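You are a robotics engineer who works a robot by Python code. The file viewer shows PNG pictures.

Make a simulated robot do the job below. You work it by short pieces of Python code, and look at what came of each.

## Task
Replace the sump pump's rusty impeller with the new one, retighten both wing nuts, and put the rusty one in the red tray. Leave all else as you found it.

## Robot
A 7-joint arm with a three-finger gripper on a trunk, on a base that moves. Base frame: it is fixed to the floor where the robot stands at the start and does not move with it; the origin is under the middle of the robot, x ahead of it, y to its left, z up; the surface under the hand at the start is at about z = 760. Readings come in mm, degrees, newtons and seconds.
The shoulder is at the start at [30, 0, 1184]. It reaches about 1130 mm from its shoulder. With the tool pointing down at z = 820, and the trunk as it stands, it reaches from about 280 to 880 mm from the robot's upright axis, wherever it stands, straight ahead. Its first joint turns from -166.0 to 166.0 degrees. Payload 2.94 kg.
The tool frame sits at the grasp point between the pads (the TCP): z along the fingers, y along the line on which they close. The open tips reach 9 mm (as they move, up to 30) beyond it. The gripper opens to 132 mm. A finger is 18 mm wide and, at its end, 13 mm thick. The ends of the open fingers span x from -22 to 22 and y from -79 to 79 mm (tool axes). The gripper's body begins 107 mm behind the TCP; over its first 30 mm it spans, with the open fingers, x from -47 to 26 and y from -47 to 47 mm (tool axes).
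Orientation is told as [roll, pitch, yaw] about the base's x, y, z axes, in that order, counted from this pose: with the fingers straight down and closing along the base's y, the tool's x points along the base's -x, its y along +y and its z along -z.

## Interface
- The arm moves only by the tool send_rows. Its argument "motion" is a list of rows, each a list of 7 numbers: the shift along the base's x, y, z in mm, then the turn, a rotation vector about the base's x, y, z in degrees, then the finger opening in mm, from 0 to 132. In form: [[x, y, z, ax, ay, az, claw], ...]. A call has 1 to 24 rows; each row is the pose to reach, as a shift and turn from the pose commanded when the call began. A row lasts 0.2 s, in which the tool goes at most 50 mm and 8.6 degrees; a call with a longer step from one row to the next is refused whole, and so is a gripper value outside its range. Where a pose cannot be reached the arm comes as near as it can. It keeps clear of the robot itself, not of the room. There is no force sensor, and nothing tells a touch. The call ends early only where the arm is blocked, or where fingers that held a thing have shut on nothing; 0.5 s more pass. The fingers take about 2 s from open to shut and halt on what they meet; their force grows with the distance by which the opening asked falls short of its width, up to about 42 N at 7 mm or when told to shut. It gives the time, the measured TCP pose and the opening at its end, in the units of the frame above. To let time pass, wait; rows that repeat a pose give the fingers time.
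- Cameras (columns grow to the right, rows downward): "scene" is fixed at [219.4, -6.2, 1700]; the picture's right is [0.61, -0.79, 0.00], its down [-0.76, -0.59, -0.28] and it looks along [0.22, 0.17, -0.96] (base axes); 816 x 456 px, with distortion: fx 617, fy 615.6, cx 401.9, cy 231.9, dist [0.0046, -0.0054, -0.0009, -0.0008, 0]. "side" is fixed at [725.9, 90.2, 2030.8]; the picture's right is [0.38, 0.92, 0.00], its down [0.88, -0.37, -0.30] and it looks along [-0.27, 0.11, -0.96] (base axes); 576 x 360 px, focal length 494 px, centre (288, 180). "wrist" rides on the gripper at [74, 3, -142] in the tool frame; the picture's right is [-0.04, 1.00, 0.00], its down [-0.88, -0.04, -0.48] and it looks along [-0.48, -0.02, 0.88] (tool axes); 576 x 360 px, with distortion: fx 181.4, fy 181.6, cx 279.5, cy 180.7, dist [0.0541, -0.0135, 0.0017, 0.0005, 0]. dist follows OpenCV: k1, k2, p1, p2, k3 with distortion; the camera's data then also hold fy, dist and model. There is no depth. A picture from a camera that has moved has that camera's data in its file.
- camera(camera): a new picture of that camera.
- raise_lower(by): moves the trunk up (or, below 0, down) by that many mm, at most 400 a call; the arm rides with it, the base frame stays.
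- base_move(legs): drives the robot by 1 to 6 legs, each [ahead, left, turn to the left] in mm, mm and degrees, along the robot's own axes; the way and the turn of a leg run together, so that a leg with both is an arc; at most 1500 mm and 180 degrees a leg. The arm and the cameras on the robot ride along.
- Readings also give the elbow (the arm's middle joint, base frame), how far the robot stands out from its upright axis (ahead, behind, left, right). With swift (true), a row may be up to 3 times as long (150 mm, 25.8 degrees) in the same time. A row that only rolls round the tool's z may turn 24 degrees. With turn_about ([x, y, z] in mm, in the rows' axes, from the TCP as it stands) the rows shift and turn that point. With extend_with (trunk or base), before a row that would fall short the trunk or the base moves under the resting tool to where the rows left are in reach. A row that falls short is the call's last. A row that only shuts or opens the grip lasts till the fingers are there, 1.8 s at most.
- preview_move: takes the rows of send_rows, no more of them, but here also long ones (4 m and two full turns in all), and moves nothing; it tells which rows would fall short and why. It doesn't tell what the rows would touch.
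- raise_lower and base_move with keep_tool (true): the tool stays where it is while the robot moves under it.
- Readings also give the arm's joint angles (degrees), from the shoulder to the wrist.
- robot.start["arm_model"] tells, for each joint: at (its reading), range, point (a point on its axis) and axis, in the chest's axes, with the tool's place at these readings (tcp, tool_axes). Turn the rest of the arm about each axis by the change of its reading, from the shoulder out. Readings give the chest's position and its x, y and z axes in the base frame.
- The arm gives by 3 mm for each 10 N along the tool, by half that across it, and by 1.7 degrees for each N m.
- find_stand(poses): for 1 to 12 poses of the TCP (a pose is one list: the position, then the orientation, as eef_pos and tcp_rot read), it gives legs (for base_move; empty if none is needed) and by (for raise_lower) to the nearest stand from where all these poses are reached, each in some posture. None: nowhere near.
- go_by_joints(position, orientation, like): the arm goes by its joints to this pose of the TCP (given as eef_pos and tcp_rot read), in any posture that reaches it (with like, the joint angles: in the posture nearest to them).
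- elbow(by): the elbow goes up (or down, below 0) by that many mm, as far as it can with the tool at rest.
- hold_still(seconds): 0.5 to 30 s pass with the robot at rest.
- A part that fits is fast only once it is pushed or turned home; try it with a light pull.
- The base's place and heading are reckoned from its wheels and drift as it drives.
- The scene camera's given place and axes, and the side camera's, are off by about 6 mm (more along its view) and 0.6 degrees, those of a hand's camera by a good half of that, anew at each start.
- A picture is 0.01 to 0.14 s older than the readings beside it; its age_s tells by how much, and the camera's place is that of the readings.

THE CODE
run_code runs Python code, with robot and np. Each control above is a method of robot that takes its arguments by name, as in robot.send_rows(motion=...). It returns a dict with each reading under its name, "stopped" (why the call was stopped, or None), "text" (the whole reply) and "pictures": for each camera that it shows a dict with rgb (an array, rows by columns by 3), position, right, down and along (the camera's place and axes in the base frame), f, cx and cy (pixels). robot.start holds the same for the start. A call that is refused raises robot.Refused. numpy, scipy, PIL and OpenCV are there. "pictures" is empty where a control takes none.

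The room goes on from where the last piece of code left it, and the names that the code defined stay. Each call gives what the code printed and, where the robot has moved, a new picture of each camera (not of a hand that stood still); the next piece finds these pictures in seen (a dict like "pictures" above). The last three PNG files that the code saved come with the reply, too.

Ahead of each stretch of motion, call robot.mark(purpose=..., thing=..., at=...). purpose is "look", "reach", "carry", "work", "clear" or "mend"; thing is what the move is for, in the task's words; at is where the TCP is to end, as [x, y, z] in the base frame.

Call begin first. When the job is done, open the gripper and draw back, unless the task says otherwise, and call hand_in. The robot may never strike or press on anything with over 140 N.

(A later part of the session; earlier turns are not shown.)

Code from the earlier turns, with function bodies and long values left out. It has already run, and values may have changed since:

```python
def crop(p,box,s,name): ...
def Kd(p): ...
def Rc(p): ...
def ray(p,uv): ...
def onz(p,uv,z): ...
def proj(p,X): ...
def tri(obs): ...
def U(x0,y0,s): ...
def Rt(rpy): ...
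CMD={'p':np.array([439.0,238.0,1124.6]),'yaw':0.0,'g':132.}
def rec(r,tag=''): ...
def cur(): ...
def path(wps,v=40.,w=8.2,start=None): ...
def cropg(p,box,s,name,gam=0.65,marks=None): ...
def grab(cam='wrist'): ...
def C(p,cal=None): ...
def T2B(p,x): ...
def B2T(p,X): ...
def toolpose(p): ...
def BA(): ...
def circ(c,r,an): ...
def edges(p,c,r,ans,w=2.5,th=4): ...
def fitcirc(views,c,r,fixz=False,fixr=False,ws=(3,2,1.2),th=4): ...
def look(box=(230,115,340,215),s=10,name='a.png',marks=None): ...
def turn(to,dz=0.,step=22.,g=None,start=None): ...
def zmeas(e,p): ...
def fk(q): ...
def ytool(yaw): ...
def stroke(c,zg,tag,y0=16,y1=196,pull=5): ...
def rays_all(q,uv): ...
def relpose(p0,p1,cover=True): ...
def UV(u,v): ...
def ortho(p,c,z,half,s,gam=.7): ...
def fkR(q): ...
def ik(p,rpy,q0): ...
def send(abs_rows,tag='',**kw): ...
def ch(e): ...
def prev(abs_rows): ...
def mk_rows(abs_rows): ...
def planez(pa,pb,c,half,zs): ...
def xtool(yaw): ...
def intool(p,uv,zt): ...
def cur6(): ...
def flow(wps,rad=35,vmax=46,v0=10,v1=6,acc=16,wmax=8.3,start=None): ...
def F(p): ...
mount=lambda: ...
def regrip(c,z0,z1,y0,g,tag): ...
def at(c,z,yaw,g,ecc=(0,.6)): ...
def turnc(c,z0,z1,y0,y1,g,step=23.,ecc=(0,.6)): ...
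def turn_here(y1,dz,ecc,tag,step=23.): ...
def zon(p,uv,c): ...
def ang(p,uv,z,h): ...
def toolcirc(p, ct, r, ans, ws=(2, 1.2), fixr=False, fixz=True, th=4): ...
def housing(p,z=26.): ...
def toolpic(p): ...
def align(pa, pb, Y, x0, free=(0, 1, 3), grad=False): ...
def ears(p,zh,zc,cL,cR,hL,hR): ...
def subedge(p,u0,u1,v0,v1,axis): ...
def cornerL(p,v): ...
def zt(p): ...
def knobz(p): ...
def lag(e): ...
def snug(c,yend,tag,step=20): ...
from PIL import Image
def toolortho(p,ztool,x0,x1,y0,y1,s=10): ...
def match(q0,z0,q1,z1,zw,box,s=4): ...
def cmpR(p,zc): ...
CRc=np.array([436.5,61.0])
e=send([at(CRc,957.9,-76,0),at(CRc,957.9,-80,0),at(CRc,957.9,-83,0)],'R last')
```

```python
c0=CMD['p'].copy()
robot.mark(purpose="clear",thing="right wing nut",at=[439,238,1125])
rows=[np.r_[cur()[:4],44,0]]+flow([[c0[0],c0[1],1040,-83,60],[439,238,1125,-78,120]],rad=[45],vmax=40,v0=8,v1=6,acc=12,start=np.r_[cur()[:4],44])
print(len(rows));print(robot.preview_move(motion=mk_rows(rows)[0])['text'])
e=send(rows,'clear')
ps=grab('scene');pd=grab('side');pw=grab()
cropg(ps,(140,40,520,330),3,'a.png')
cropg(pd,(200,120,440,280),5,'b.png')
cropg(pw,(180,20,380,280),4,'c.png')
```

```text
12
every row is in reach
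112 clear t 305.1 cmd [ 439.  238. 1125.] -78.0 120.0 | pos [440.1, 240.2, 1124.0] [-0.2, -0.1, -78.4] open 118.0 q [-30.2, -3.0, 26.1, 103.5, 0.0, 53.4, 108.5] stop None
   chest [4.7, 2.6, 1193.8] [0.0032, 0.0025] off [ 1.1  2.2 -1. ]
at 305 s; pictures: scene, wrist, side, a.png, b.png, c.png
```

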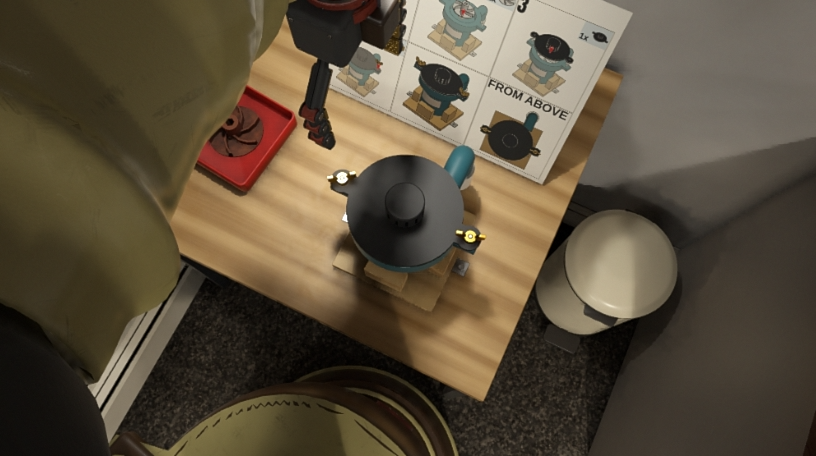

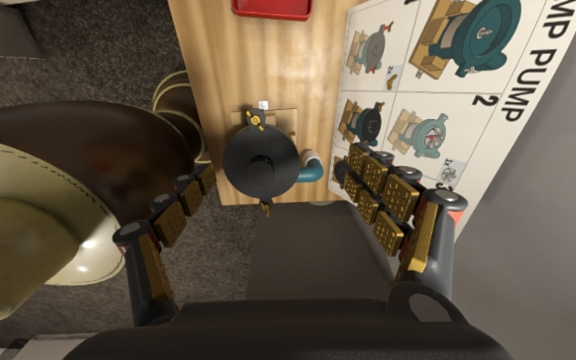

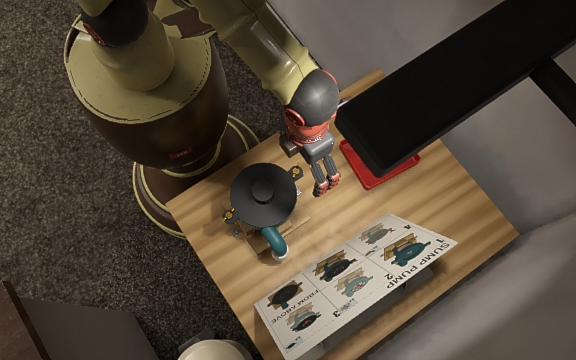

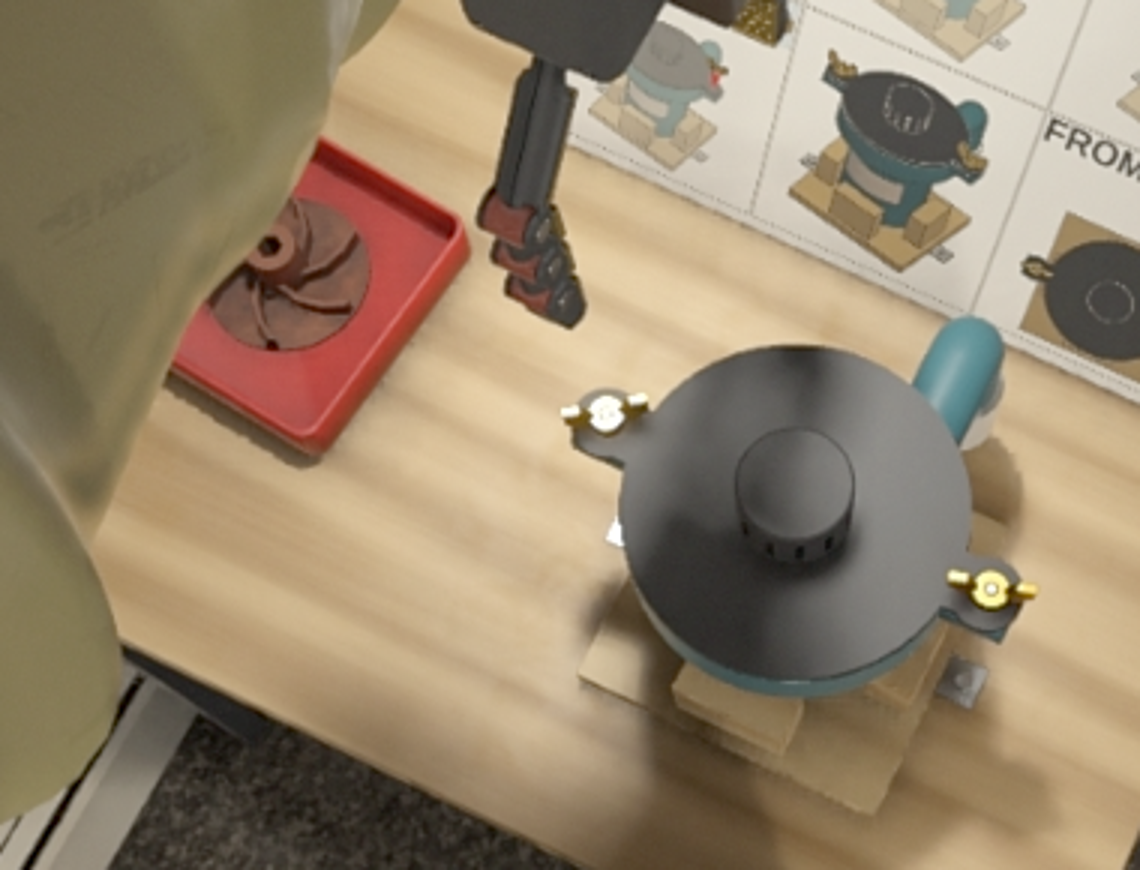

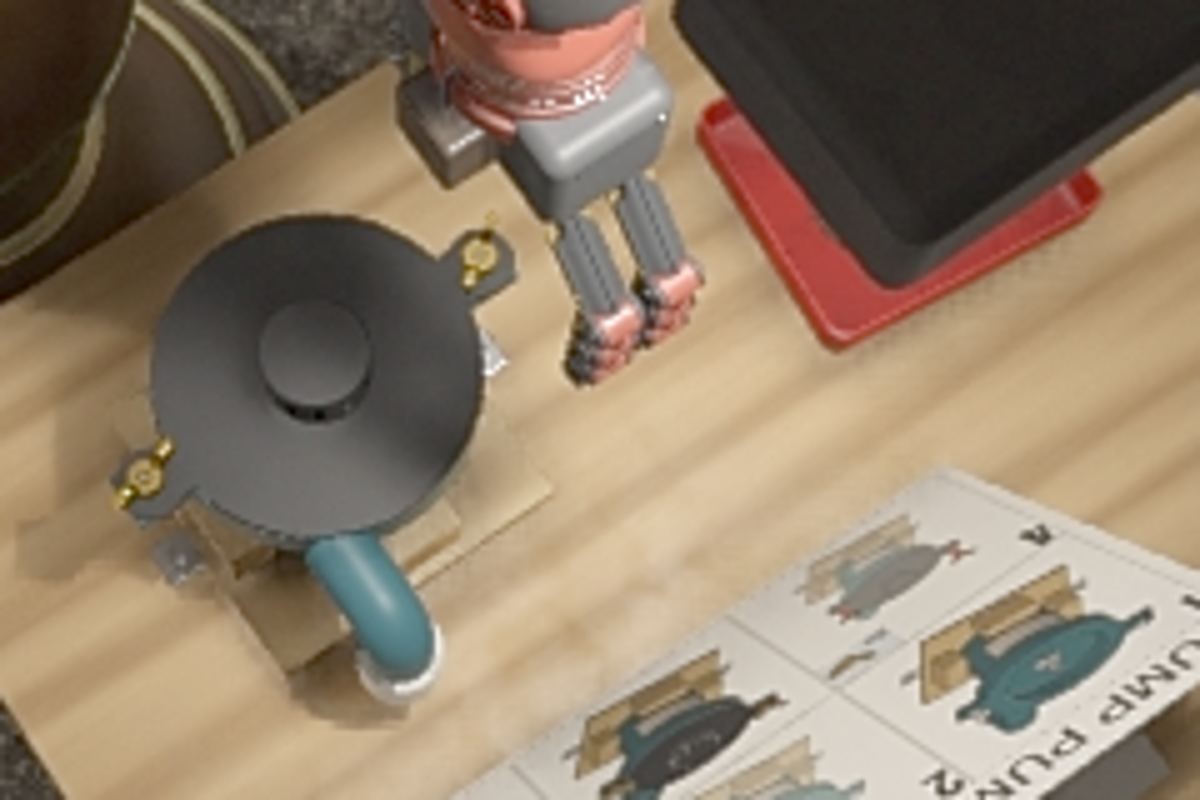

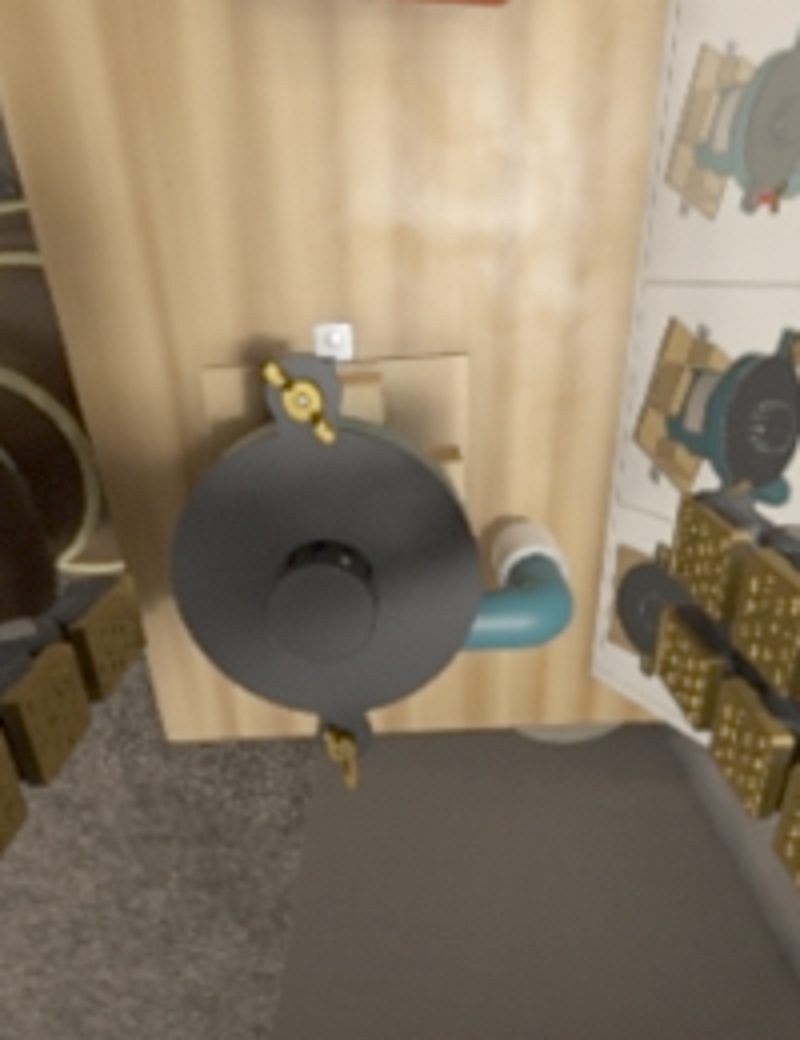

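```python
s0=robot.start['pictures']
Image.fromarray(np.vstack([s0['scene']['rgb'],ps['rgb']])).save('a.png')
Image.fromarray(np.vstack([s0['side']['rgb'],pd['rgb']])).resize((864,1080),Image.LANCZOS).save('b.png')
cr=lambda im:np.array(Image.fromarray(im).crop((315,140,500,290)).resize((740,600),Image.LANCZOS))
Image.fromarray(np.hstack([cr(s0['scene']['rgb']),cr(ps['rgb'])])).save('c.png')
```

```text
at 305 s; pictures: a.png, b.png, c.png
```

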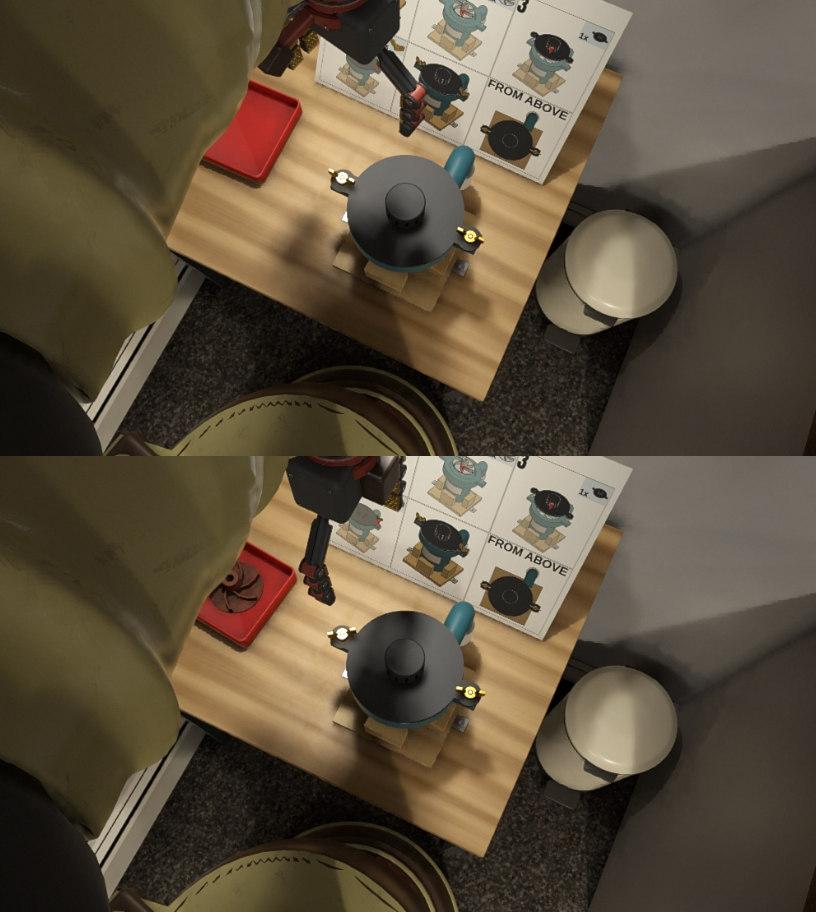

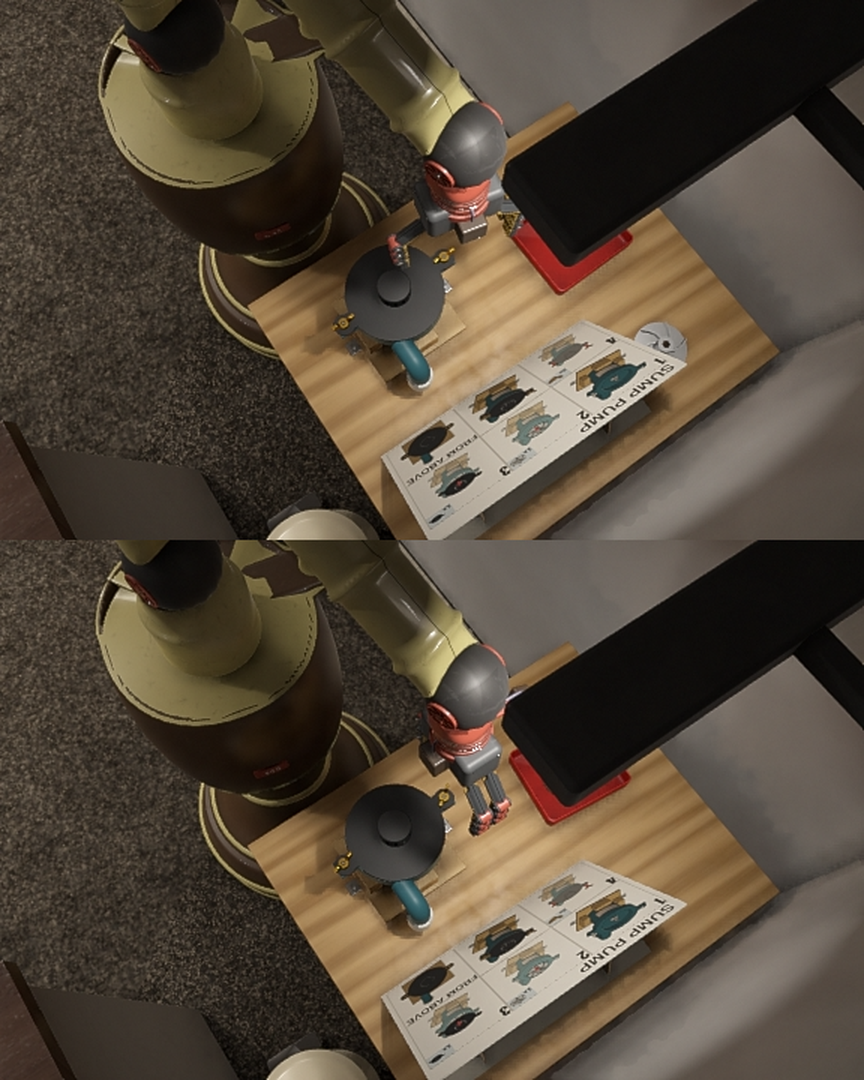

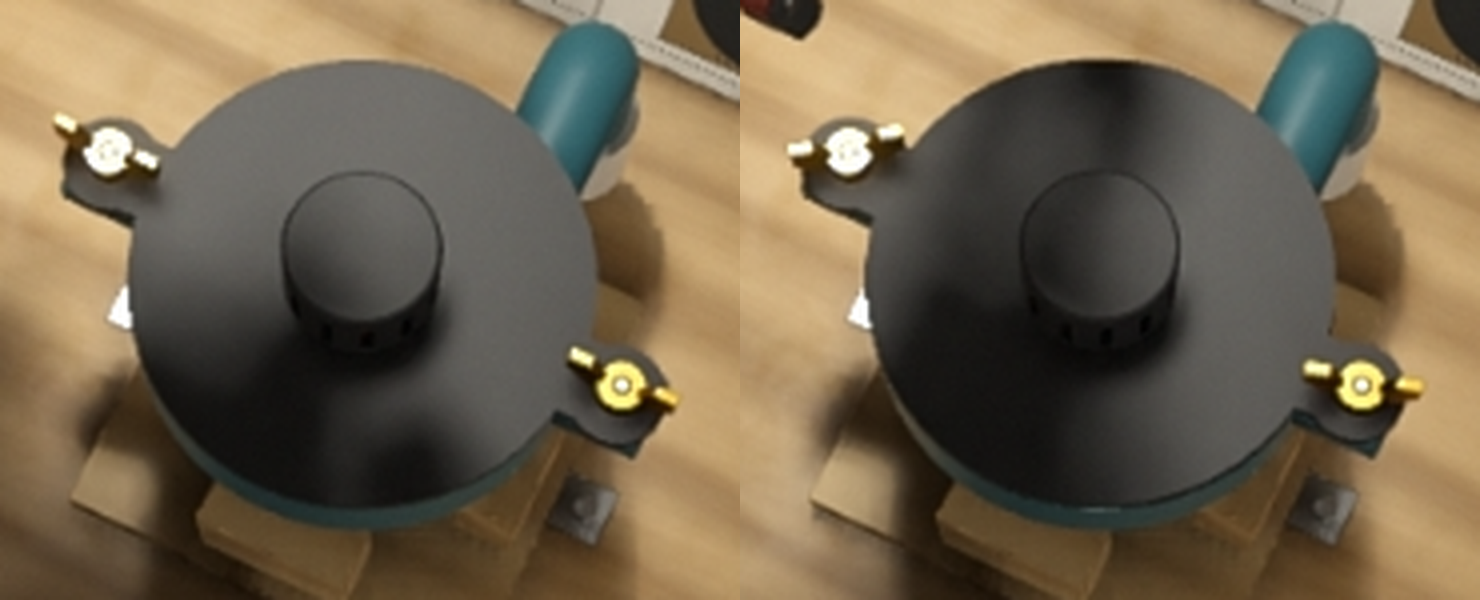

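Request:
hand_in()

```text
Handed in.
```

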